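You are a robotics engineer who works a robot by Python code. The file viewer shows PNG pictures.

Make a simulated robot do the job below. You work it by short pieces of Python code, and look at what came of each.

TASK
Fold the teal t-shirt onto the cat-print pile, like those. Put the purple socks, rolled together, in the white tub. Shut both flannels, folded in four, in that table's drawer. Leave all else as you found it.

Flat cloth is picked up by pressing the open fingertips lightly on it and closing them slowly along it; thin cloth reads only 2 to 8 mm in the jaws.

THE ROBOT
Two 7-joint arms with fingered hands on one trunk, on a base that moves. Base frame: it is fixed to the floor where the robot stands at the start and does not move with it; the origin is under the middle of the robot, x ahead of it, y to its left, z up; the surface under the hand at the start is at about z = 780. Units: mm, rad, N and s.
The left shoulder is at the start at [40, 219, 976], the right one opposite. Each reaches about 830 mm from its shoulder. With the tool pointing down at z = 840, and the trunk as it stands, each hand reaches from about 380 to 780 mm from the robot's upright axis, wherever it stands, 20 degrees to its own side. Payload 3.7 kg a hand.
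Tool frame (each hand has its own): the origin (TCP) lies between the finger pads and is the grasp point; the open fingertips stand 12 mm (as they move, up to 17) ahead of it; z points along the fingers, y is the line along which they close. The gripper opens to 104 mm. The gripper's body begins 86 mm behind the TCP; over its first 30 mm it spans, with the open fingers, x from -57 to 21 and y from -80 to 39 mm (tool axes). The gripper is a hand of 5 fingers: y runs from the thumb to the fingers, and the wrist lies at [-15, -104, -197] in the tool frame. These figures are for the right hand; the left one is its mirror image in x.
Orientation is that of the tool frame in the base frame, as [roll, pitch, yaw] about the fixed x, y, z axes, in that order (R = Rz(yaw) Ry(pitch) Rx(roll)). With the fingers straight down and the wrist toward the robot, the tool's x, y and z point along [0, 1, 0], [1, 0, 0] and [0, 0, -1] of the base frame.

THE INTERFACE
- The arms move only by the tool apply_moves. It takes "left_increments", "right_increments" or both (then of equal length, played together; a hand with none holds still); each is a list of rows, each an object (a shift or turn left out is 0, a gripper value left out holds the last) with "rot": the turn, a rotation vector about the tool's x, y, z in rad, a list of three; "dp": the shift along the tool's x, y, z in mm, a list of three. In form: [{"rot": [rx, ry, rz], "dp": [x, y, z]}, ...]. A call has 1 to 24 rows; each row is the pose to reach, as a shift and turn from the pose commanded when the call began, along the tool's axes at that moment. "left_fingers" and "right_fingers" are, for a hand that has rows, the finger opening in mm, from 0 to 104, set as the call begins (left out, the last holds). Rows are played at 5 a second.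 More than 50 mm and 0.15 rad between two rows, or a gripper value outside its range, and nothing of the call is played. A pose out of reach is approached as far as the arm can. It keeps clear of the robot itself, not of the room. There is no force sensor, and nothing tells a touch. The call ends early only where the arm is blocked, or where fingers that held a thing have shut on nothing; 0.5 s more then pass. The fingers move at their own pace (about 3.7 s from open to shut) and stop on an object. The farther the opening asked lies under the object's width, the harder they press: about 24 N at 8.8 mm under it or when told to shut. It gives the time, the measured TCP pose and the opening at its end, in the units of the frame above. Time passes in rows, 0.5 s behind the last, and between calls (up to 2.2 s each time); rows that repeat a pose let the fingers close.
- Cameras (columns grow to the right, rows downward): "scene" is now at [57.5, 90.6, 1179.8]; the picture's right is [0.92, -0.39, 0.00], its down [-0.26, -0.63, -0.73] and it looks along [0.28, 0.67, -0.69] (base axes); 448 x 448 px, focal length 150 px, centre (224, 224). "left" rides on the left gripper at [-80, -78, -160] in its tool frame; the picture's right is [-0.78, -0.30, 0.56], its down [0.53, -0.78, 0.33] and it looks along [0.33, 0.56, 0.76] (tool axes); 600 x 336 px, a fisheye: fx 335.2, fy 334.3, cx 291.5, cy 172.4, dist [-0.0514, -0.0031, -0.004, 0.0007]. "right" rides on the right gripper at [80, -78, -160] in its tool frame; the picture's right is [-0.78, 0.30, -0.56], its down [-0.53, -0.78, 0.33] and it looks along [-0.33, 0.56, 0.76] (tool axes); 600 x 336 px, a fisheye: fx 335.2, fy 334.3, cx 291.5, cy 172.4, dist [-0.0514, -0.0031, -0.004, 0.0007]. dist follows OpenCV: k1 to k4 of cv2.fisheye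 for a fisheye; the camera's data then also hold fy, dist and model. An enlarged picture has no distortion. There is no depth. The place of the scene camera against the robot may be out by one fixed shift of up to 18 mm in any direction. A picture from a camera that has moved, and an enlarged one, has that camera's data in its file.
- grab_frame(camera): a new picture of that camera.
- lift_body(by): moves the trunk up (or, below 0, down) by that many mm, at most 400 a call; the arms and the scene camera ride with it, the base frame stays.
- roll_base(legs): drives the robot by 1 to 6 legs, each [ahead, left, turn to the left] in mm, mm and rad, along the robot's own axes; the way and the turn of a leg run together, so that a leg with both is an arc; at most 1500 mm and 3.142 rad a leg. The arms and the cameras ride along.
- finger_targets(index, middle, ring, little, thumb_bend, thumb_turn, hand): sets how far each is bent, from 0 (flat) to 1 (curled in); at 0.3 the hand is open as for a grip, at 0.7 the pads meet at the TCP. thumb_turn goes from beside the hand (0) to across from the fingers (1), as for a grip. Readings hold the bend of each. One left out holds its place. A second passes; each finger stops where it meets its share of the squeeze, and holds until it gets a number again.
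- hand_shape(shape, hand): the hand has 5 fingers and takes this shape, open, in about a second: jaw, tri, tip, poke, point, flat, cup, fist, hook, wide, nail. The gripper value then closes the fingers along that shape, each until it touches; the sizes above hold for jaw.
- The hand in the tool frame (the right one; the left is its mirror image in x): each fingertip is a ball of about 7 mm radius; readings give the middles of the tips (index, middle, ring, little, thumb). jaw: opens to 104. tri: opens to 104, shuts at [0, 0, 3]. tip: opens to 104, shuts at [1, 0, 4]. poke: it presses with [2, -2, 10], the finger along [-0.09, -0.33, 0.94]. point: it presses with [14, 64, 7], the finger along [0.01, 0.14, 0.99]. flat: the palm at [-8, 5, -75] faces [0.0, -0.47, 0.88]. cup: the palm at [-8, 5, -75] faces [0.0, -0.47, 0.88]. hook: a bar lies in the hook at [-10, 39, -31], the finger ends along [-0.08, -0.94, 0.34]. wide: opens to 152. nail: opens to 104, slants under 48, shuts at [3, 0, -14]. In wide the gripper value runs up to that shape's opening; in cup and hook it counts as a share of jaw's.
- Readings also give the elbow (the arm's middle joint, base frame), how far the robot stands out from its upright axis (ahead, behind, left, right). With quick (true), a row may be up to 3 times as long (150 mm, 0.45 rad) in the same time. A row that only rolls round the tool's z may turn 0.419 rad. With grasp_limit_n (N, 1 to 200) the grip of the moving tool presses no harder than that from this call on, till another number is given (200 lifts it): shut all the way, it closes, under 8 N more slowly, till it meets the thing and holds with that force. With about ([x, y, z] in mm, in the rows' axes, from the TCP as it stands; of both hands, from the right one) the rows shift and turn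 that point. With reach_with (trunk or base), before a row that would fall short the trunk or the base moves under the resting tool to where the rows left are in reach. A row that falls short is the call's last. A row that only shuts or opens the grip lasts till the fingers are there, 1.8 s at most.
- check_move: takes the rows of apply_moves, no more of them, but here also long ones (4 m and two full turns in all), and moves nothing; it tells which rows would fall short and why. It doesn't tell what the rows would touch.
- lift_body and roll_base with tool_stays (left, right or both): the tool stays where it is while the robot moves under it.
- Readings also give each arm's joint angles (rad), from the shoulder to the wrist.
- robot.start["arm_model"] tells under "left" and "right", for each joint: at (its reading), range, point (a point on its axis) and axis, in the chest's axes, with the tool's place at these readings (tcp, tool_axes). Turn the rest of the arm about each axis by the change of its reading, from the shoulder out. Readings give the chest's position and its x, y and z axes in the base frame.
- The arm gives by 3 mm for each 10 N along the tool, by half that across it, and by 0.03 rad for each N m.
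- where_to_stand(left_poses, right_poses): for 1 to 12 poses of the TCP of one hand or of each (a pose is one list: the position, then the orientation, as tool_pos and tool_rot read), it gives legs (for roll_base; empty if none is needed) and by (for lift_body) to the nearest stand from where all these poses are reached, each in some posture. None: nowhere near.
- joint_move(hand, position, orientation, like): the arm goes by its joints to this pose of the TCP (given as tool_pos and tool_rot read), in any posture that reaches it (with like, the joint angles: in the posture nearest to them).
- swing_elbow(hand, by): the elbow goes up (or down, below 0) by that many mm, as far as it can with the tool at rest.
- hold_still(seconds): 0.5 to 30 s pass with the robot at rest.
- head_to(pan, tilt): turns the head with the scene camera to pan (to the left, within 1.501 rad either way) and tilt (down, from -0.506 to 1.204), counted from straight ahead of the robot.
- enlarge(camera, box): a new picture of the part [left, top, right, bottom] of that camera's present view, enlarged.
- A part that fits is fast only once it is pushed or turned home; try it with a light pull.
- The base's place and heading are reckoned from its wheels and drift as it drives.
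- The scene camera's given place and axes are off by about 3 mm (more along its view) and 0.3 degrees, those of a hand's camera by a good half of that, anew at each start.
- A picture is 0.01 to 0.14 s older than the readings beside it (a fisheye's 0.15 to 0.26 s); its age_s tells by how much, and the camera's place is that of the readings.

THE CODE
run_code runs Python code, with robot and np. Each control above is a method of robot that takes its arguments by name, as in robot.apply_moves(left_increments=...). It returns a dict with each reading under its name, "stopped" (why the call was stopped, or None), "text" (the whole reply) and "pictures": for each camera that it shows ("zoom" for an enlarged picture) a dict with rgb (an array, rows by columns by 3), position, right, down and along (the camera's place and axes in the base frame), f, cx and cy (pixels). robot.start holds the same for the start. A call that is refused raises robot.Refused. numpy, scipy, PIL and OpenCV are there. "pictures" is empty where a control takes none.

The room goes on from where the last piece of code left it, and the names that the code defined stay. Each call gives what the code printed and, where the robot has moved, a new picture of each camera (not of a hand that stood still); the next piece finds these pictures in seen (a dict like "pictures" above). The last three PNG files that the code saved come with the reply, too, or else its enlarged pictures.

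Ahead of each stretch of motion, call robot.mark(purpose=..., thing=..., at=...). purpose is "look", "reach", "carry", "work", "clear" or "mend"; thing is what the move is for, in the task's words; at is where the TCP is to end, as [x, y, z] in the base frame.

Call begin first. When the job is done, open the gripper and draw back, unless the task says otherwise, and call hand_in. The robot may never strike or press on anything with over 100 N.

Request:
begin()

```text
The code runs in /workdir/runs/start0.
time_s: 0.0
left_tool_pos: [317.7, 443.7, 832.4]
left_tool_rot: [-3.136, 0.007, 1.567]
left_gripper_width: 103.5
left_shape: jaw
left_bend: [0.3, 0.3, 0.3, 0.3, 0.3, 0.97]
left_fingertips: [[-6.1, 58.0, 3.0], [10.8, 59.3, 4.1], [27.4, 60.0, 0.0], [42.9, 57.1, -20.0], [-0.5, -58.1, 2.6]]
left_joint angles: [-0.312, 1.026, 0.965, 2.248, 1.3, -1.714, 0.208]
left_elbow: [4.9, 498.9, 830.0]
right_tool_pos: [488.9, 30.7, 884.3]
right_tool_rot: [3.136, 0.004, 1.578]
right_gripper_width: 103.7
right_shape: jaw
right_bend: [0.3, 0.3, 0.3, 0.3, 0.3, 0.97]
right_fingertips: [[6.1, 57.7, 2.6], [-11.1, 59.3, 4.6], [-27.6, 58.9, 0.0], [-43.7, 56.3, -18.8], [0.1, -58.9, 1.1]]
right_joint angles: [1.719, 0.232, -1.4, 1.724, -2.049, 1.681, -1.724]
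right_elbow: [348.9, -273.0, 1025.8]
trunk travel left (down, up): [-213.0, 258.0]
robot x, y, heading: [-0.5, 0.8, 0.005]
stands out: [570.0, 430.0, 570.0, 330.0]
chest position: [0.3, 2.0, 976.1]
chest axes: [[1.0, 0.0, -0.0005], [0.0, 1.0, -0.002], [0.0005, 0.002, 1.0]]
head pan, tilt: [1.175, 0.756]
at 0 s; pictures: scene, right, left
```

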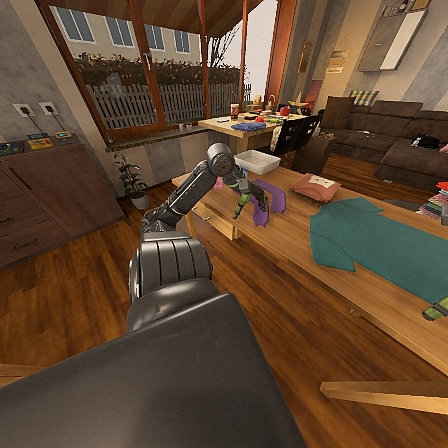

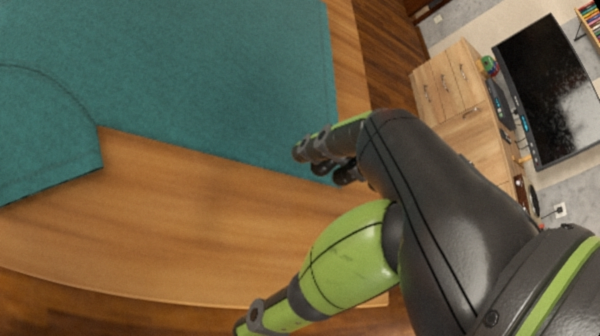

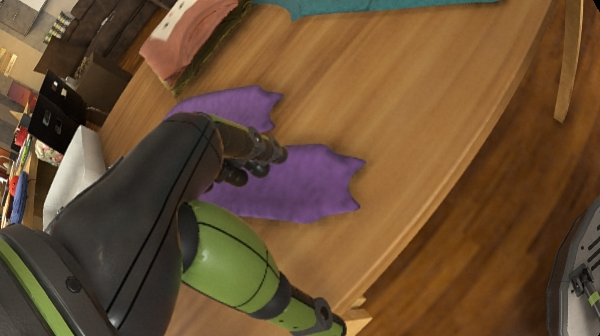

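```python
import numpy as np, cv2
from PIL import Image
s=robot.start
for k,v in s.items():
    if k not in('pictures',): print(k, v if k!='text' else '')
for k,p in s['pictures'].items():
    print(k,{a:(b if a!='rgb' else b.shape) for a,b in p.items()})
z=robot.enlarge(camera='scene',box=[150,110,330,290])
print(z['text'])
print({a:(b if a!='rgb' else b.shape) for a,b in z['pictures']['zoom'].items()})
z2=robot.enlarge(camera='scene',box=[280,160,448,328])
```

```text
stopped None
text 
time_s 0.0
left_tool_pos [317.7, 443.7, 832.4]
left_tool_rot [-3.136, 0.007, 1.567]
left_gripper_width 103.5
left_shape jaw
left_bend [0.3, 0.3, 0.3, 0.3, 0.3, 0.97]
left_fingertips [[-6.1, 58.0, 3.0], [10.8, 59.3, 4.1], [27.4, 60.0, 0.0], [42.9, 57.1, -20.0], [-0.5, -58.1, 2.6]]
left_joint angles [-0.312, 1.026, 0.965, 2.248, 1.3, -1.714, 0.208]
left_elbow [4.9, 498.9, 830.0]
right_tool_pos [488.9, 30.7, 884.3]
right_tool_rot [3.136, 0.004, 1.578]
right_gripper_width 103.7
right_shape jaw
right_bend [0.3, 0.3, 0.3, 0.3, 0.3, 0.97]
right_fingertips [[6.1, 57.7, 2.6], [-11.1, 59.3, 4.6], [-27.6, 58.9, 0.0], [-43.7, 56.3, -18.8], [0.1, -58.9, 1.1]]
right_joint angles [1.719, 0.232, -1.4, 1.724, -2.049, 1.681, -1.724]
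right_elbow [348.9, -273.0, 1025.8]
trunk travel left (down, up) [-213.0, 258.0]
robot x, y, heading [-0.5, 0.8, 0.005]
stands out [570.0, 430.0, 570.0, 330.0]
chest position [0.3, 2.0, 976.1]
chest axes [[1.0, 0.0, -0.0005], [0.0, 1.0, -0.002], [0.0005, 0.002, 1.0]]
head pan, tilt [1.175, 0.756]
arm_model {'left': {'at': [-0.31241, 1.02608, 0.96517, 2.24729, 1.30027, -1.71356, 0.20769], 'range': [[-1.15192, 2.96706], [-0.40143, 2.56563], [-2.56563, 2.56563], [0.03491, 2.51327], [-2.86234, 2.86234], [-2.00713, 2.00713], [-3.00197, 3.00197]], 'point': [[39.6, 148.7, 0.9], [39.6, 217.2, 1.0], [24.4, 298.7, -45.7], [4.3, 497.3, -145.0], [75.9, 496.8, -81.4], [213.4, 456.0, 56.7], [246.3, 455.8, 12.7]], 'axis': [[0.0, -1.0, -0.002], [0.9517, 0.0006, -0.307], [0.1591, -0.8562, 0.4915], [0.633, -0.2936, -0.7163], [-0.6904, 0.2047, -0.6939], [-0.1684, -0.9783, -0.1209], [-0.5982, 0.0039, 0.8013]], 'slides': [False, False, False, False, False, False, False], 'tcp': [316.9, 440.2, -140.9], 'tool_axes': [[0.0032, 1.0, -0.0025], [1.0, -0.0032, -0.0045], [-0.0045, -0.0025, -1.0]]}, 'right': {'at': [1.71967, 0.23143, -1.39923, 1.72526, -2.04884, 1.67988, -1.72439], 'range': [[-1.15192, 2.96706], [-0.40143, 2.56563], [-2.56563, 2.56563], [0.03491, 2.51327], [-2.86234, 2.86234], [-2.00713, 2.00713], [-3.00197, 3.00197]], 'point': [[39.6, -152.6, 0.3], [39.6, -221.1, 0.2], [131.2, -242.9, 13.9], [348.8, -274.8, 50.1], [372.9, -184.3, 70.4], [382.4, 11.3, 106.2], [415.8, 11.6, 62.5]], 'axis': [[0.0, -1.0, -0.002], [0.1488, 0.002, -0.9889], [0.9625, -0.2297, 0.1444], [-0.1854, -0.1681, 0.9682], [0.0478, 0.9826, 0.1798], [-0.7862, 0.148, -0.6], [0.6072, 0.005, -0.7945]], 'slides': [False, False, False, False, False, False, False], 'tcp': [488.1, 27.2, -90.3], 'tool_axes': [[-0.007, 1.0, 0.0009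], [1.0, 0.007, 0.0068], [0.0068, 0.0009, -1.0]]}}
scene {'position': array([  57.5,   90.6, 1179.8]), 'right': array([ 9.227e-01, -3.856e-01,  3.000e-04]), 'down': array([-0.2648, -0.6343, -0.7263]), 'along': array([ 0.2803,  0.67  , -0.6874]), 'f': 150.1, 'cx': 224.0, 'cy': 224.0, 'age_s': 0.028, 'rgb': (448, 448, 3)}
right {'position': array([ 410.2,  110.7, 1043.7]), 'right': array([ 0.298 , -0.7723,  0.5611]), 'down': array([-0.7715, -0.541 , -0.3349]), 'along': array([ 0.5622, -0.333 , -0.757 ]), 'f': 335.2, 'cx': 291.5, 'cy': 172.4, 'fy': 334.3, 'dist': array([-0.0514, -0.0031, -0.004 ,  0.0007]), 'model': 'fisheye', 'age_s': 0.23, 'rgb': (336, 600, 3)}
left {'position': array([240.7, 364.3, 993.5]), 'right': array([-0.3021, -0.7786, -0.55  ]), 'down': array([-0.7766,  0.5357, -0.3318]), 'along': array([ 0.553 ,  0.3268, -0.7664]), 'f': 335.2, 'cx': 291.5, 'cy': 172.4, 'fy': 334.3, 'dist': array([-0.0514, -0.0031, -0.004 ,  0.0007]), 'model': 'fisheye', 'age_s': 0.238, 'rgb': (336, 600, 3)}
2.49 times; it has an f, cx and cy of its own
{'position': array([  57.5,   90.6, 1179.8]), 'right': array([ 9.227e-01, -3.856e-01,  3.000e-04]), 'down': array([-0.2648, -0.6343, -0.7263]), 'along': array([ 0.2803,  0.67  , -0.6874]), 'f': 373.7, 'cx': 184.2, 'cy': 283.7, 'age_s': 0.028, 'rgb': (448, 448, 3)}
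at 0 s; pictures: 002_zoom.png, 003_zoom.png
```

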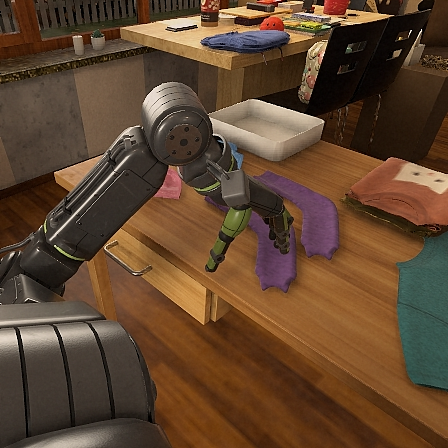

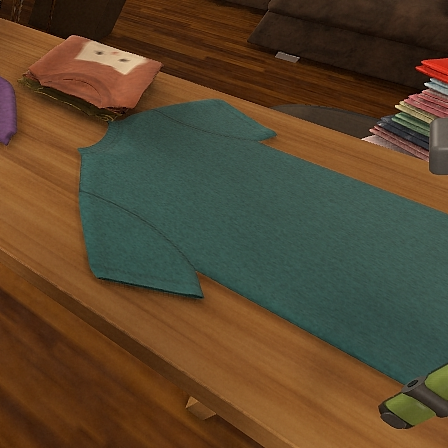

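```python
from scipy.spatial.transform import Rotation as Rot
def ray(p,u,v):
    if p.get('model')=='fisheye' :
        K=np.array([[p['f'],0,p['cx']],[0,p['fy'],p['cy']],[0,0,1]])
        n=cv2.fisheye.undistortPoints(np.array([[[u,v]]],float),K,np.array(p['dist'],float))[0,0]
        x,y=n
    else:
        x=(u-p['cx'])/p['f']; y=(v-p['cy'])/p['f']
    d=np.array(p['along'])+x*np.array(p['right'])+y*np.array(p['down'])
    return d/np.linalg.norm(d)
def bp(p,u,v,z=780):
    d=ray(p,u,v); o=np.array(p['position']); t=(z-o[2])/d[2]; return o+t*d
def proj(p,P):
    P=np.atleast_2d(np.array(P,float))-np.array(p['position'])
    c=np.stack([P@np.array(p['right']),P@np.array(p['down']),P@np.array(p['along'])],-1)
    if p.get('model')=='fisheye':
        r=np.hypot(c[:,0],c[:,1]); th=np.arctan2(r,c[:,2]); k=p['dist']
        td=th*(1+k[0]*th**2+k[1]*th**4+k[2]*th**6+k[3]*th**8)
        s=td/np.maximum(r,1e-9)
        out=np.stack([p['cx']+p['f']*c[:,0]*s,p['cy']+p['fy']*c[:,1]*s],-1)
        out[th>1.4]=-1e4
        return out
    out=np.stack([p['cx']+p['f']*c[:,0]/c[:,2],p['cy']+p['f']*c[:,1]/c[:,2]],-1)
    out[c[:,2]<=0]=-1e4
    return out
def ortho(p,x0,x1,y0,y1,z=780,res=1.0):
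    # up = +x, left = +y
    xs=np.arange(x1,x0,-res); ys=np.arange(y1,y0,-res)
    X,Y=np.meshgrid(xs,ys,indexing='ij')
    uv=proj(p,np.stack([X.ravel(),Y.ravel(),np.full(X.size,z)],-1))
    m=uv.reshape(X.shape+(2,)).astype(np.float32)
    return cv2.remap(np.ascontiguousarray(p['rgb']),m[...,0],m[...,1],cv2.INTER_CUBIC)
def grid(im,x0,x1,y0,y1,res=1.0,step=100):
    im=im.copy()
    for x in range(int(np.ceil(x0/step)*step),int(x1)+1,step):
        r=int((x1-x)/res); cv2.line(im,(0,r),(im.shape[1],r),(255,255,255),1); cv2.putText(im,str(x),(2,r-2),0,0.4,(255,255,0),1)
    for y in range(int(np.ceil(y0/step)*step),int(y1)+1,step):
        c=int((y1-y)/res); cv2.line(im,(c,0),(c,im.shape[0]),(255,255,255),1); cv2.putText(im,str(y),(c+2,12),0,0.4,(255,255,0),1)
    return im
def save(im,name): Image.fromarray(im).save(name)
robot.mark(purpose='look',thing='teal t-shirt',at=[488.9,30.7,884.3])
r=robot.head_to(pan=0.3,tilt=0.8)
print(r['text'])
```

```text
time_s: 1.6
left_tool_pos: [317.7, 443.7, 832.2]
left_tool_rot: [-3.136, 0.007, 1.567]
left_gripper_width: 103.5
left_shape: jaw
left_bend: [0.3, 0.3, 0.3, 0.3, 0.3, 0.97]
left_fingertips: [[-6.1, 58.0, 3.0], [10.8, 59.3, 4.1], [27.4, 60.0, 0.0], [42.9, 57.1, -20.0], [-0.5, -58.1, 2.6]]
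left_joint angles: [-0.312, 1.026, 0.965, 2.246, 1.3, -1.714, 0.208]
left_elbow: [4.9, 498.9, 830.0]
right_tool_pos: [489.0, 30.7, 884.4]
right_tool_rot: [3.136, 0.004, 1.578]
right_gripper_width: 103.7
right_shape: jaw
right_bend: [0.3, 0.3, 0.3, 0.3, 0.3, 0.97]
right_fingertips: [[6.1, 57.7, 2.6], [-11.1, 59.3, 4.6], [-27.6, 58.9, 0.0], [-43.7, 56.3, -18.8], [0.1, -58.9, 1.1]]
right_joint angles: [1.721, 0.23, -1.4, 1.724, -2.047, 1.681, -1.726]
right_elbow: [349.0, -272.2, 1026.8]
trunk travel left (down, up): [-213.0, 258.0]
robot x, y, heading: [-0.5, 0.8, 0.005]
stands out: [570.0, 430.0, 570.0, 330.0]
chest position: [0.4, 2.0, 976.1]
chest axes: [[1.0, 0.0, -0.0005], [0.0, 1.0, -0.002], [0.0005, 0.002, 1.0]]
head pan, tilt: [0.3, 0.799]
at 2 s; pictures: scene
```

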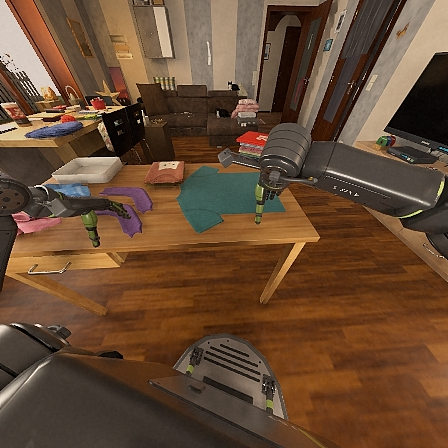

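```python
p0=seen['scene']
za=robot.enlarge(camera='scene',box=[0,135,160,295])['pictures']['zoom']
zb=robot.enlarge(camera='scene',box=[135,145,195,205])['pictures']['zoom']
zc=robot.enlarge(camera='scene',box=[165,105,325,265])['pictures']['zoom']
im=np.zeros((700,1500,3),np.uint8)
a=ortho(za,250,1150,-400,1200); c=ortho(zc,250,1150,-400,1200); b=ortho(p0,250,1150,-400,1200)
m=b.copy()
for q in (a,c):
    k=q.sum(-1)>0; m[k]=q[k]
save(grid(m,250,1150,-400,1200),'top.png')
save(cv2.resize(za['rgb'],(896,896),interpolation=cv2.INTER_CUBIC),'za.png')
save(cv2.resize(zb['rgb'],(896,896),interpolation=cv2.INTER_CUBIC),'zb.png')
```

```text
at 2 s; pictures: top.png, za.png, zb.png
```

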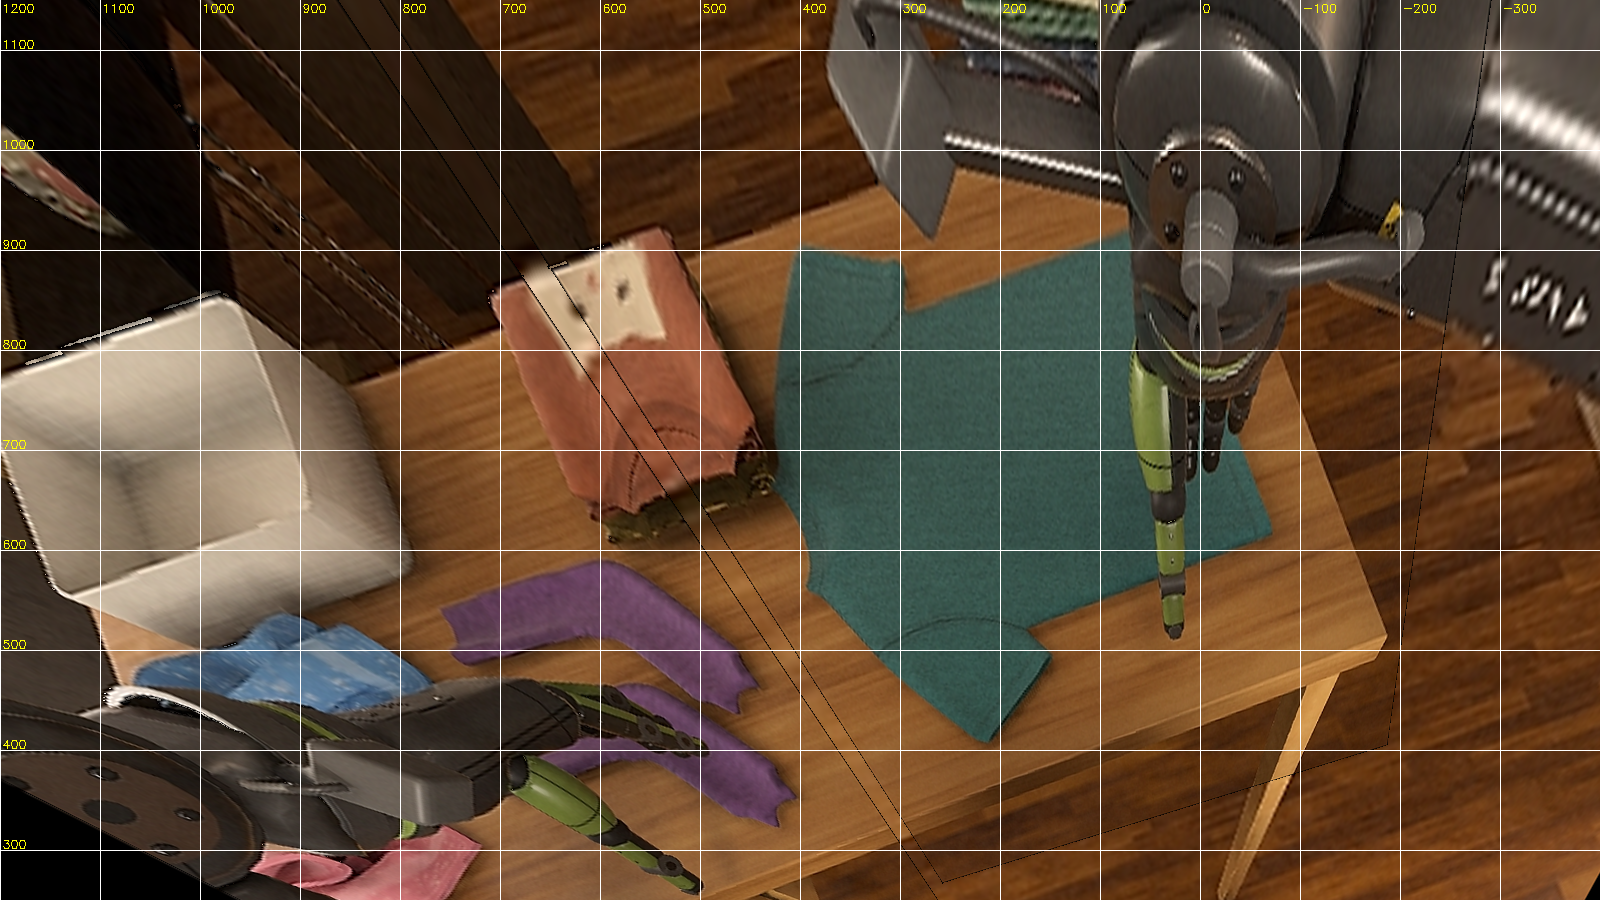

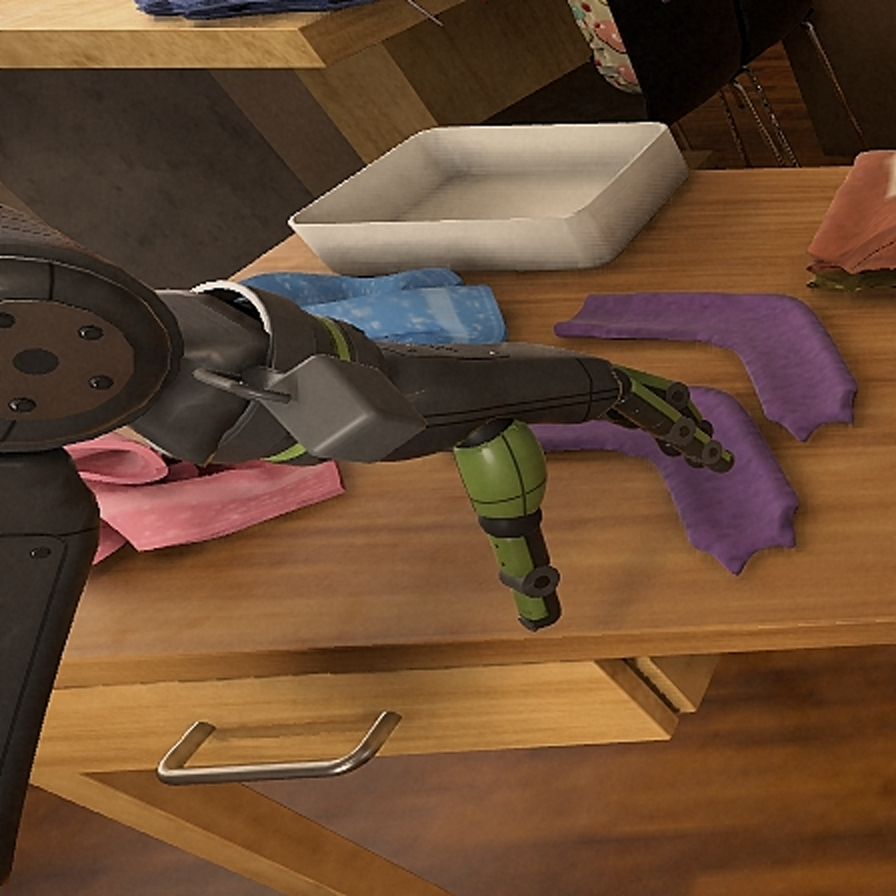

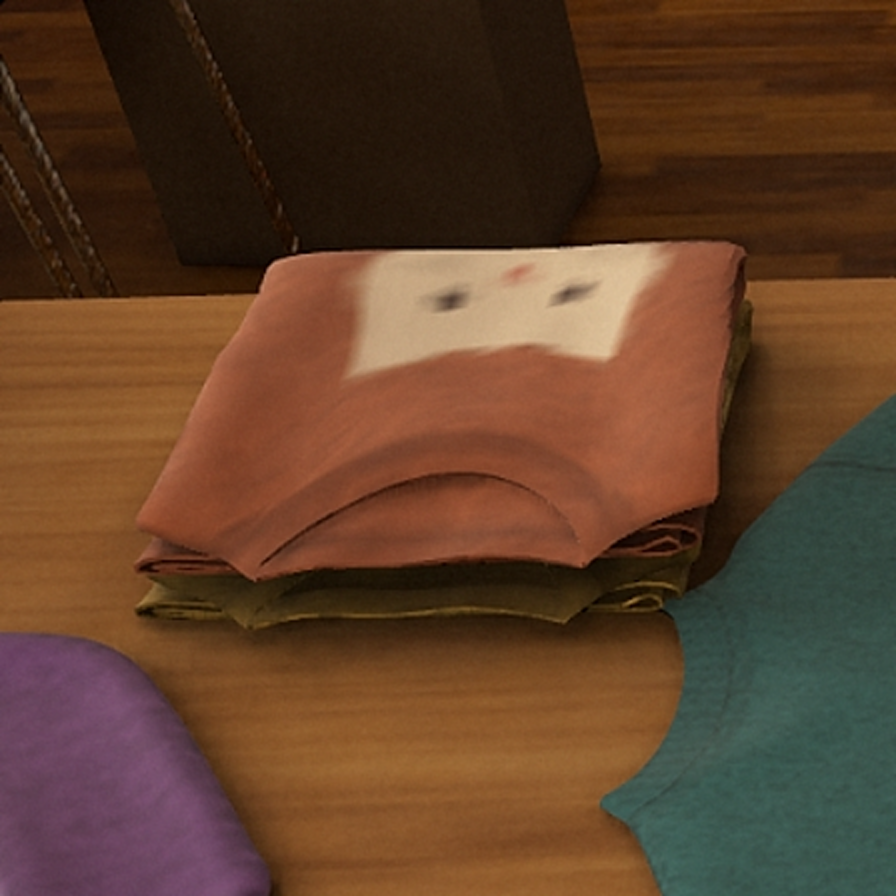

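```python
pr=robot.grab_frame(camera='right')['pictures']['right']
pl=robot.grab_frame(camera='left')['pictures']['left']
def tri(obs):
    A=np.zeros((3,3)); b=np.zeros(3)
    for p,u,v in obs:
        d=ray(p,u,v); o=np.array(p['position']); M=np.eye(3)-np.outer(d,d); A+=M; b+=M@o
    X=np.linalg.solve(A,b)
    res=[np.linalg.norm(np.cross(X-np.array(p['position']),ray(p,u,v))) for p,u,v in obs]
    return X.round(1),np.round(res,1)
save(np.vstack([cv2.resize(pr['rgb'],None,fx=2,fy=2,interpolation=cv2.INTER_CUBIC),cv2.resize(pl['rgb'],None,fx=2,fy=2,interpolation=cv2.INTER_CUBIC)]),'hands.png')
save(cv2.resize(zc['rgb'],(896,896),interpolation=cv2.INTER_CUBIC),'zc.png')
a=ortho(pr,250,1150,-400,1200); b=ortho(pl,250,1150,-400,1200)
m=a.copy(); m[:,:800]=b[:,:800]
save(grid(m,250,1150,-400,1200),'top.png')
```

```text
at 2 s; pictures: hands.png, zc.png, top.png
```

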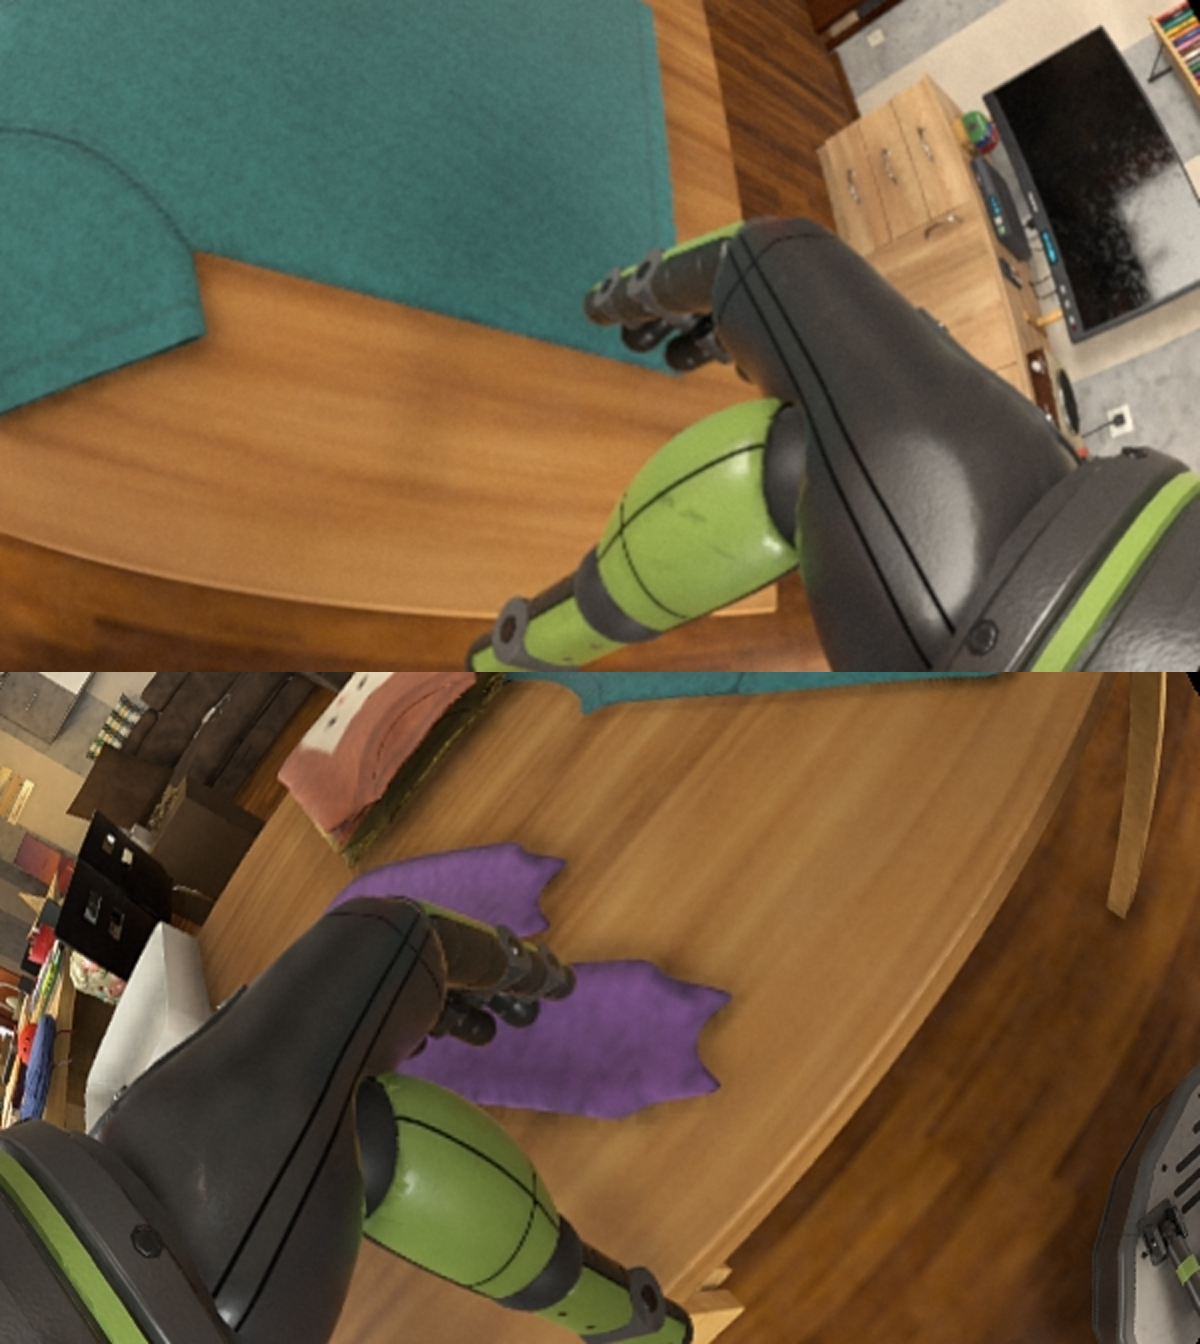

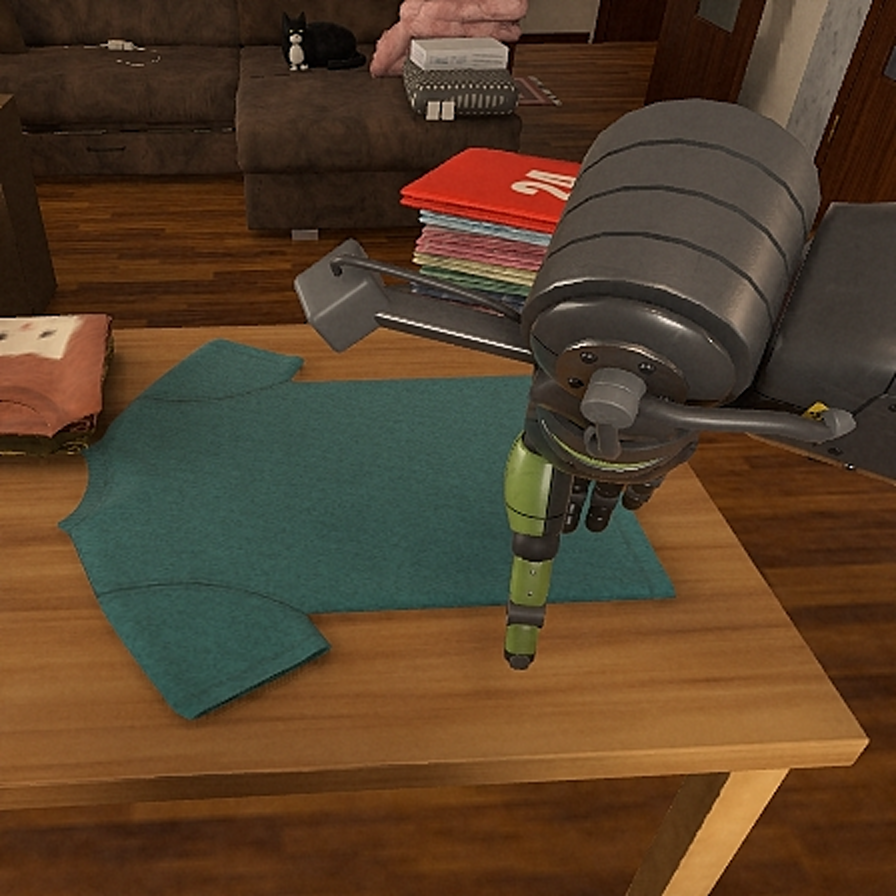

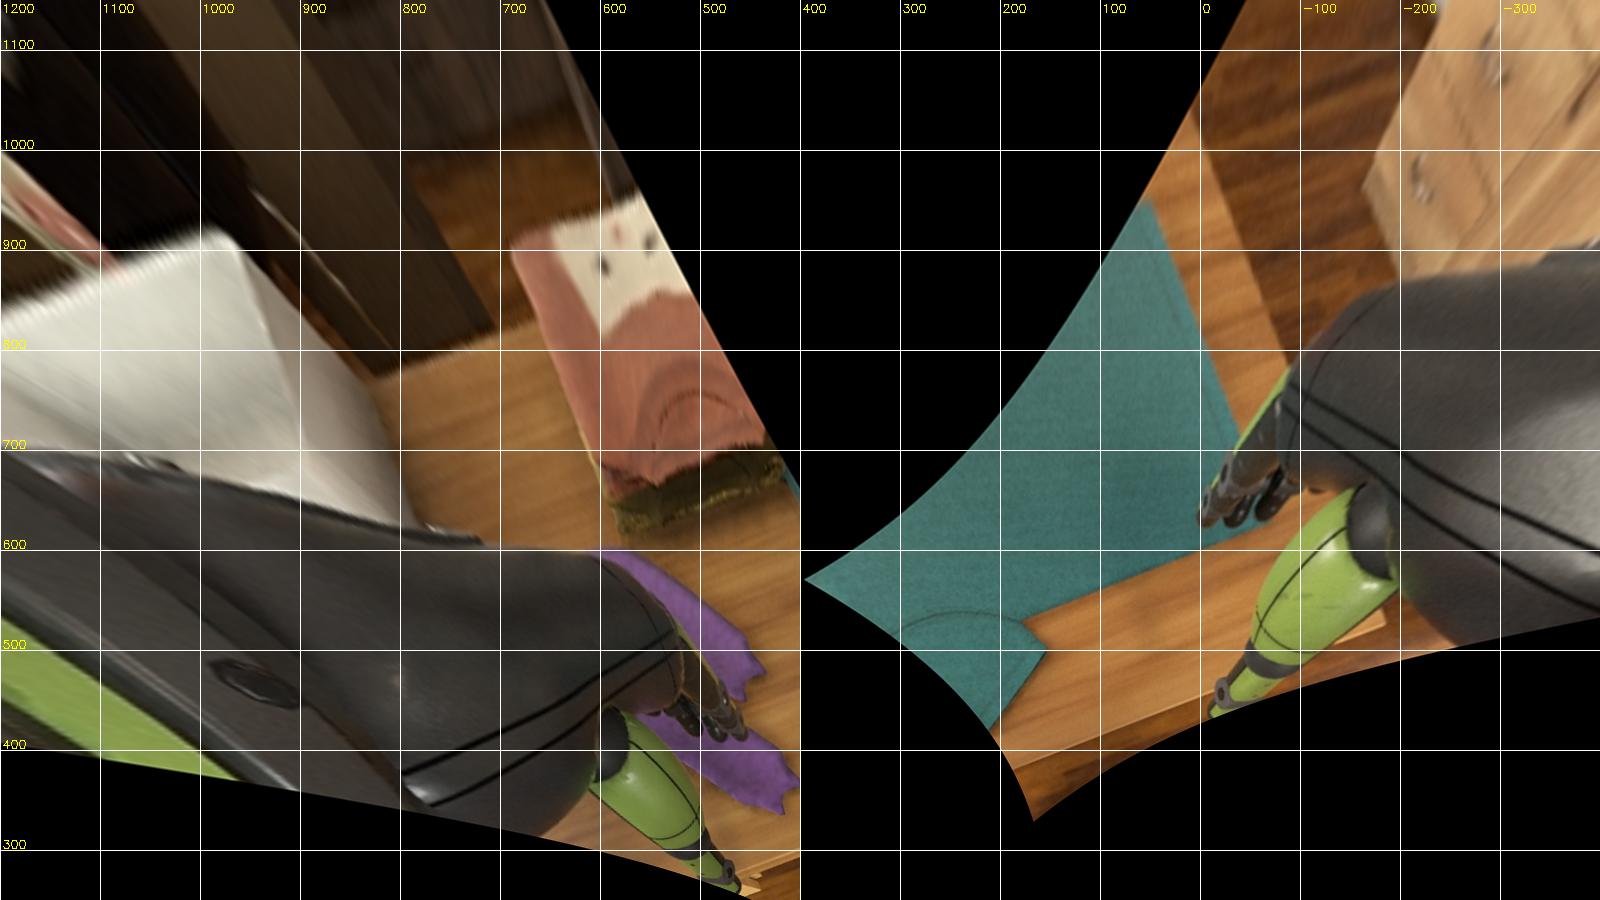

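```python
from scipy.optimize import least_squares
def Rm(rpy): return Rot.from_euler('xyz',rpy).as_matrix()
def tips(r,h):
    return np.array(r[h+'_tool_pos'])+np.array(r[h+'_fingertips'])@Rm(r[h+'_tool_rot']).T
TR=tips(r,'right'); TL=tips(r,'left')
print(TR,TL)
def zoomtip(P,cam='scene',half=14):
    u,v=proj(seen[cam],P)[0]
    z=robot.enlarge(camera=cam,box=[int(u-half),int(v-half),int(u+half),int(v+half)])['pictures']['zoom']
    return z
ims=[];ZZ=[]
for P in (TR[4],TR[1],TL[4],TL[0]):
    z=zoomtip(P,half=20); ZZ.append(z); im=z['rgb'].copy()
    for Q in list(TR)+list(TL):
        u,v=proj(z,Q)[0]; d=(Q-z['position'])@z['along']
        if 0<u<448 and 0<v<448: cv2.circle(im,(int(u),int(v)),int(7*z['f']/d),(255,0,0),1); print(u,v,7*z['f']/d)
    ims.append(im)
save(np.vstack([np.hstack(ims[:2]),np.hstack(ims[2:])]),'tips.png')
```

```text
[[546.66826495  37.20643072 882.09835337]
 [548.40334186  20.01065692 880.1761486 ]
 [548.09635924   3.52654054 884.83980265]
 [545.50676467 -12.51726091 903.68921736]
 [430.1079219   30.37003748 882.97022306]] [[375.65865194 437.3568042  828.9184558 ]
 [377.01659717 454.24360594 827.69293068]
 [377.80263695 470.8690069  831.67265232]
 [375.07392827 486.51920917 851.57956865]
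 [259.58482799 443.40470871 829.92852785]]
225.63264525918984 228.5923719080847 27.789876999005962
170.40089023247123 215.12837036661512 23.392365753633417
227.90866273914804 227.2588849241676 23.437941875164036
287.5709017189318 224.5266024310896 23.765334722999903
359.3722078751262 184.3688325648892 24.688881276544926
234.68551876517017 228.36824413197536 27.217268589244892
225.73002620035413 234.119443841011 23.114262754481803
184.75926230695677 223.0389934652037 22.87914048796917
135.9315446451992 200.90733579186804 22.831920034594674
54.60949276457768 146.45736035407276 23.41808381831485
at 2 s; pictures: tips.png
```

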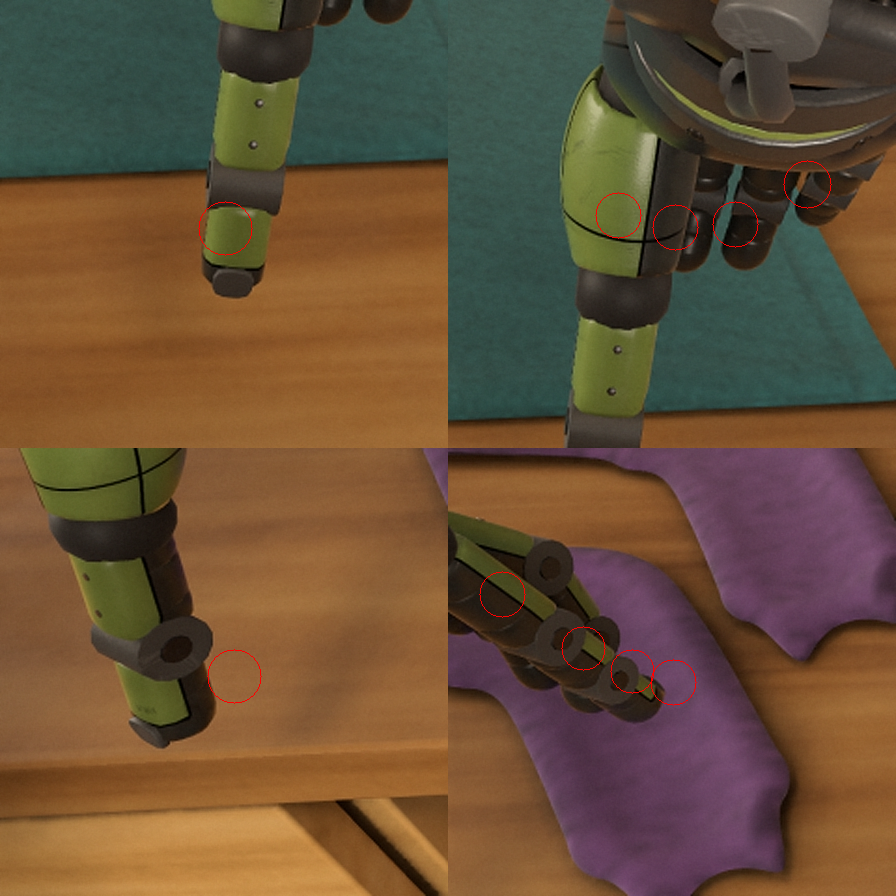

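```python
pairs=[((pr,96,125.5),(zc,153,306)),((pr,102.5,167),(zc,165,324)),((pr,388,304),(zc,434,369.5)),
((pl,365.5,160.5),(za,397.5,272.5)),((pl,360,207.5),(za,369,287)),((pl,283,94),(za,426.5,211.5)),((pl,274,129),(za,402.5,221)),((pl,292.5,21),(zc,29.5,262.5))]
tipobs=[(TR[4],ZZ[0],233,266),(TR[2],ZZ[1],748-448,245),(TR[3],ZZ[1],818-448,203),(TL[4],ZZ[2],183,713-448),(TL[0],ZZ[3],638-448,699-448)]
def sh(p,d): q=dict(p); q['position']=np.array(p['position'])+d; return q
def res(x):
    d=x[:3]; z=x[3]; o=[]
    for i,((a,u,v),(b,uu,vv)) in enumerate(pairs):
        zz=z+(0 if i==2 else 3)
        o+=list((bp(a,u,v,zz)-bp(sh(b,d),uu,vv,zz))[:2])
    for P,p,u,v in tipobs:
        o+=list(np.cross(P-(p['position']+d),ray(p,u,v)))
    return np.array(o)
f=least_squares(res,[0,0,0,780.]); print(f.x,res(f.x).round(1))
J=f.jac; print(np.sqrt(np.diag(np.linalg.inv(J.T@J)))*2)
```

```text
[ 14.64899197   3.33971967  -4.09656299 782.87200804] [-1.2  3.7  0.8  3.3  3.6 -3.2 -0.2 -1.9 -0.5 -0.   1.7 -1.3 -1.6  1.1
 -3.4 -0.4 -0.2  1.7 -0.3 -0.3  0.3 -0.5  0.3  0.1  0.5  0.8 -0.   0.3
  2.  -1.3 -0.1]
[0.98346425 0.81624694 0.97750262 1.32993944]
at 2 s; pictures: none, as the robot has not moved
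```

```python
SHIFT=np.array([14.,3.,-3.])
ZT=781.
last=r
def fix(p,heading=None):
    h=last['robot x, y, heading'][2] if heading is None else heading
    return sh(p,Rot.from_euler('z',h).apply(SHIFT))
ZA,ZB,ZC,P0=fix(za),fix(zb),fix(zc),fix(p0)
c1=bp(ZC,434,369.5,ZT); e1=bp(ZC,0,394,ZT); e2=bp(ZA,448,310,ZT); e3=bp(ZA,30,328,ZT)
print(c1,e1,e2,e3)
for e in(e1,e2,e3): print(np.arctan2(-(e-c1)[0],(e-c1)[1]))
print('far',bp(ZA,350,85,ZT),bp(ZB,0,150,ZT),bp(ZB,448,139,ZT),bp(ZC,140,162,ZT))
TH=0.37
class TF:
    def __init__(s,o,th): s.o=np.array([o[0],o[1],0.]); s.th=th; s.R=Rot.from_euler('z',th).as_matrix()
    def w(s,P): return np.array(P,float)@s.R.T+s.o
    def t(s,P): return (np.array(P,float)-s.o)@s.R
T=TF(c1,TH)   # a: away from the robot, b: to the left, origin at the near right corner
def tp(p,u,v,z=None): return T.t(bp(p,u,v,ZT+2 if z is None else z)).round(1)
def tortho(p,a0,a1,b0,b1,z=None,res=1.0):
    z=ZT+2 if z is None else z
    xs=np.arange(a1,a0,-res); ys=np.arange(b1,b0,-res)
    X,Y=np.meshgrid(xs,ys,indexing='ij')
    uv=proj(p,T.w(np.stack([X.ravel(),Y.ravel(),np.full(X.size,z)],-1)))
    m=uv.reshape(X.shape+(2,)).astype(np.float32)
    im=cv2.remap(np.ascontiguousarray(p['rgb']),m[...,0],m[...,1],cv2.INTER_CUBIC)
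    H,W=p['rgb'].shape[:2]
    ok=(m[...,0]>1)&(m[...,0]<W-2)&(m[...,1]>1)&(m[...,1]<H-2)
    im[~ok]=0
    return im
def tgrid(im,a0,a1,b0,b1,res=1.0,step=50):
    o=im.copy()
    for x in range(int(np.ceil(a0/step)*step),int(a1)+1,step):
        r=int(round((a1-x)/res)); cv2.line(o,(0,r),(im.shape[1],r),(255,255,255),1)
    for y in range(int(np.ceil(b0/step)*step),int(b1)+1,step):
        c=int(round((b1-y)/res)); cv2.line(o,(c,0),(c,im.shape[0]),(255,255,255),1)
    o=cv2.addWeighted(o,0.35,im,0.65,0)
    for x in range(int(np.ceil(a0/step)*step),int(a1)+1,step):
        cv2.putText(o,str(x),(2,int((a1-x)/res)-2),0,0.4,(255,255,0),1)
    for y in range(int(np.ceil(b0/step)*step),int(b1)+1,step):
        cv2.putText(o,str(y),(int((b1-y)/res)+2,12),0,0.4,(255,255,0),1)
    return o
def top(ps,a0,a1,b0,b1,z=None,res=1.0,name='top.png',step=50):
    m=None
    for p in ps:
        q=tortho(p,a0,a1,b0,b1,z,res)
        if m is None: m=q
        else: k=q.sum(-1)>0; m[k]=q[k]
    g=tgrid(m,a0,a1,b0,b1,res,step)
    if name: save(g,name)
    return g
top([P0,ZA,ZC,ZB],-100,650,-50,1400)
print(T.t([0,0,0]))
for n,(u,v) in dict(hemN=(675,597),pitN=(306,612),slN1=(330,648),slN2=(192,718),shN=(97,597),colN=(59,525),colF=(86,448),shF=(147,397),slF2=(217,338),slF1=(304,359),pitF=(293,381)).items(): print(n,tp(ZC,u/2,v/2))
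print('hemF',tp(pr,326,4))
for n,(u,v,z) in dict(p1=(135,612,786),p2=(665,608,786),c1=(243,629,786),c2=(567,623,786),t1=(136,525,815),t2=(718,500,815),t3=(745,245,815),t4=(272,258,815),tc1=(255,580,810),tc2=(584,567,810)).items(): print(n,tp(ZB,u/2,v/2,z))
print(tri([(ZB,68,262.5),(pl,333/2,(835-672)/2)]),tri([(ZB,136,129),(pl,279/2,(778-672)/2)]))
```

```text
[ 524.90167668 -181.54385841  781.        ] [339.31139138 295.50151309 781.        ] [334.59545331 310.70476876 781.        ] [178.10628736 733.84617905 781.        ]
0.3710235507859024
0.368906681801843
0.36214161229446395
far [771.72900231 837.55711523 781.        ] [792.10997537 784.34018955 781.        ] [915.11958548 457.42789234 781.        ] [960.51166986 347.20357558 781.        ]
[-423.73112615  359.07085017    0.        ]
hemN [132.   71.2 783. ]
pitN [134.1 330.8 783. ]
slN1 [ 97.7 316.7 783. ]
slN2 [ 42.9 404.9 783. ]
shN [159.8 476.3 783. ]
colN [246.8 515.8 783. ]
colF [357.3 509.6 783. ]
shF [443.4 464.3 783. ]
slF2 [563.6 401.8 783. ]
slF1 [510.4 313.8 783. ]
pitF [465.4 326.6 783. ]
hemF [473.9  64.5 783. ]
p1 [355.1 679.2 786. ]
p2 [346.1 511.4 786. ]
c1 [342.7 642.3 786. ]
c2 [339.3 541.1 786. ]
t1 [357.2 668.7 815. ]
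t2 [360.5 490.8 815. ]
t3 [549.6 503.1 815. ]
t4 [549.8 676.  815. ]
tc1 [330.6 627.5 810. ]
tc2 [331.5 529.  810. ]
(array([607.6, 561.4, 817.1]), array([3.8, 3.8])) (array([780.7, 634.7, 817.8]), array([4.1, 4.1]))
at 2 s; pictures: top.png
```

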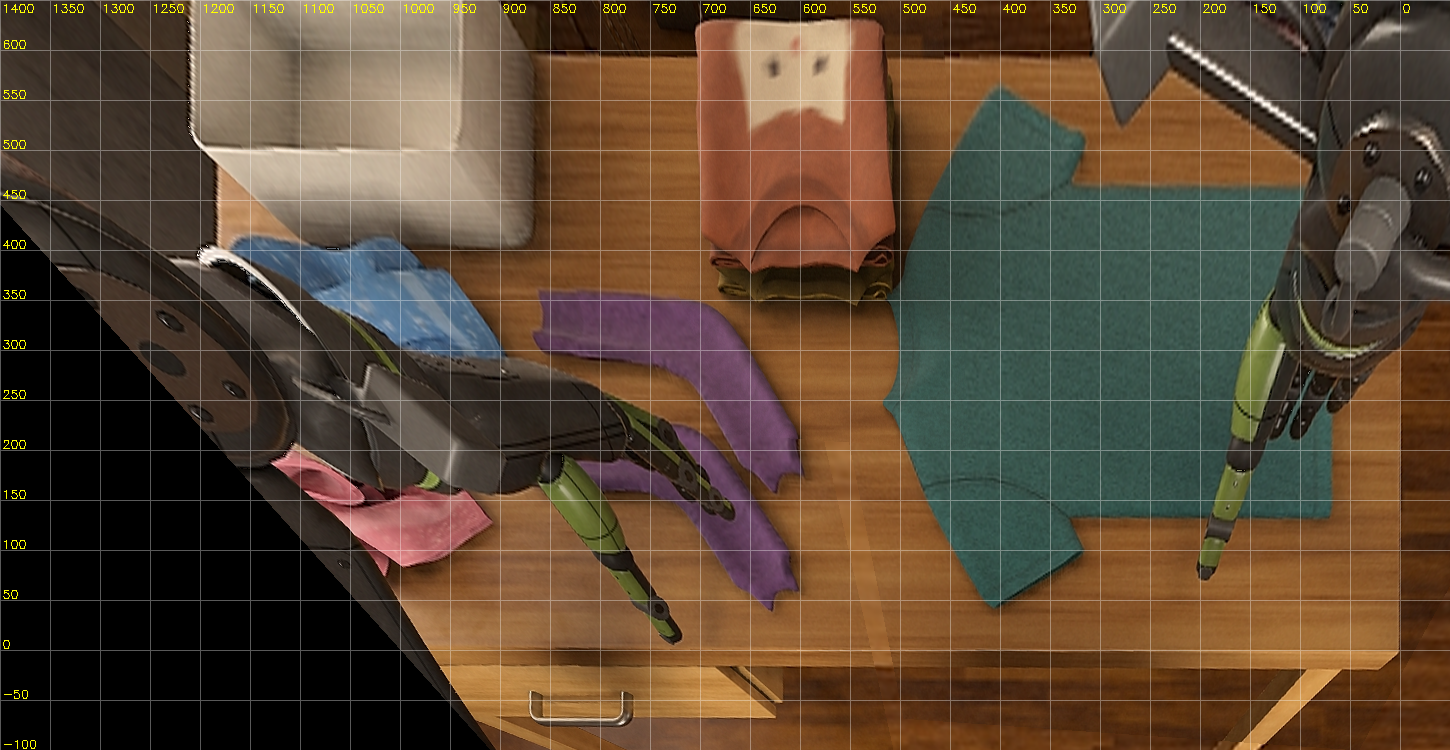

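```python
zd=fix(robot.enlarge(camera='scene',box=[150,250,340,440])['pictures']['zoom'])
ze=fix(robot.enlarge(camera='scene',box=[0,220,130,350])['pictures']['zoom'])
save(np.hstack([cv2.resize(zd['rgb'],(896,896),interpolation=cv2.INTER_CUBIC),cv2.resize(ze['rgb'],(896,896),interpolation=cv2.INTER_CUBIC)]),'legs.png')
print(P0['position'])
print('leg foot R',tp(P0,263,304,0),'leg foot L',tp(P0,104,315,0))
for z in(150,250,350):
    print(z,[bp(P0,u,v,z).round() for u,v in((228,334),(173,367),(287,415),(195,343),(265,358))])
AM=robot.start['arm_model']
def fk(h,q):
    m=AM[h]; R=np.eye(3); t=np.zeros(3); pts=[]
    for i in range(7):
        pt=np.array(m['point'][i]); ax=np.array(m['axis'][i]); ax=ax/np.linalg.norm(ax)
        pts.append(R@pt+t)
        Ri=Rot.from_rotvec(ax*(q[i]-m['at'][i])).as_matrix()
        t=R@(pt-Ri@pt)+t; R=R@Ri
    return R@np.array(m['tcp'])+t, R@np.array(m['tool_axes']).T, np.array(pts)
for h in('left','right'):
    p,R,pts=fk(h,AM[h]['at']); print(h,np.linalg.norm(pts[3]-pts[1]),np.linalg.norm(pts[5]-pts[3]),(pts[5]-p)@R)
    p,R,pts=fk(h,[0,0,0,0,0,0,0]); print(p.round(),R.round(2),pts.round())
```

```text
[ 123.68482506   32.86996221 1172.8       ]
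leg foot R [21.1 39.8  0. ] leg foot L [  29.1 1143.7    0. ]
150 [array([266.,  52., 150.]), array([ 59., 274., 150.]), array([  71., -266.,  150.]), array([176., 210., 150.]), array([ 227., -156.,  150.])]
250 [array([253.,  50., 250.]), array([ 65., 251., 250.]), array([  76., -236.,  250.]), array([171., 193., 250.]), array([ 216., -137.,  250.])]
350 [array([239.,  48., 350.]), array([ 72., 227., 350.]), array([  81., -207.,  350.]), array([166., 175., 350.]), array([ 206., -119.,  350.])]
left 317.83344694981366 293.4474228886667 [  14.9748  -104.43976 -197.17375]
[   5.  204. -829.] [[-0.   0.8 -0.6]
 [ 1.   0.   0. ]
 [ 0.  -0.6 -0.8]] [[  40.  149.    1.]
 [  40.  217.    1.]
 [  40.  217.  -94.]
 [  60.  218. -316.]
 [  40.  218. -410.]
 [  40.  218. -609.]
 [  40.  218. -664.]]
right 317.7708923107968 293.47807413842696 [ -14.98325 -104.4751  -197.23307]
[   5. -205. -830.] [[ 0.   0.8 -0.6]
 [ 1.   0.   0. ]
 [ 0.  -0.6 -0.8]] [[  40. -153.    0.]
 [  40. -221.    0.]
 [  40. -221.  -95.]
 [  60. -220. -317.]
 [  40. -220. -411.]
 [  40. -220. -610.]
 [  40. -220. -665.]]
at 2 s; pictures: legs.png
```

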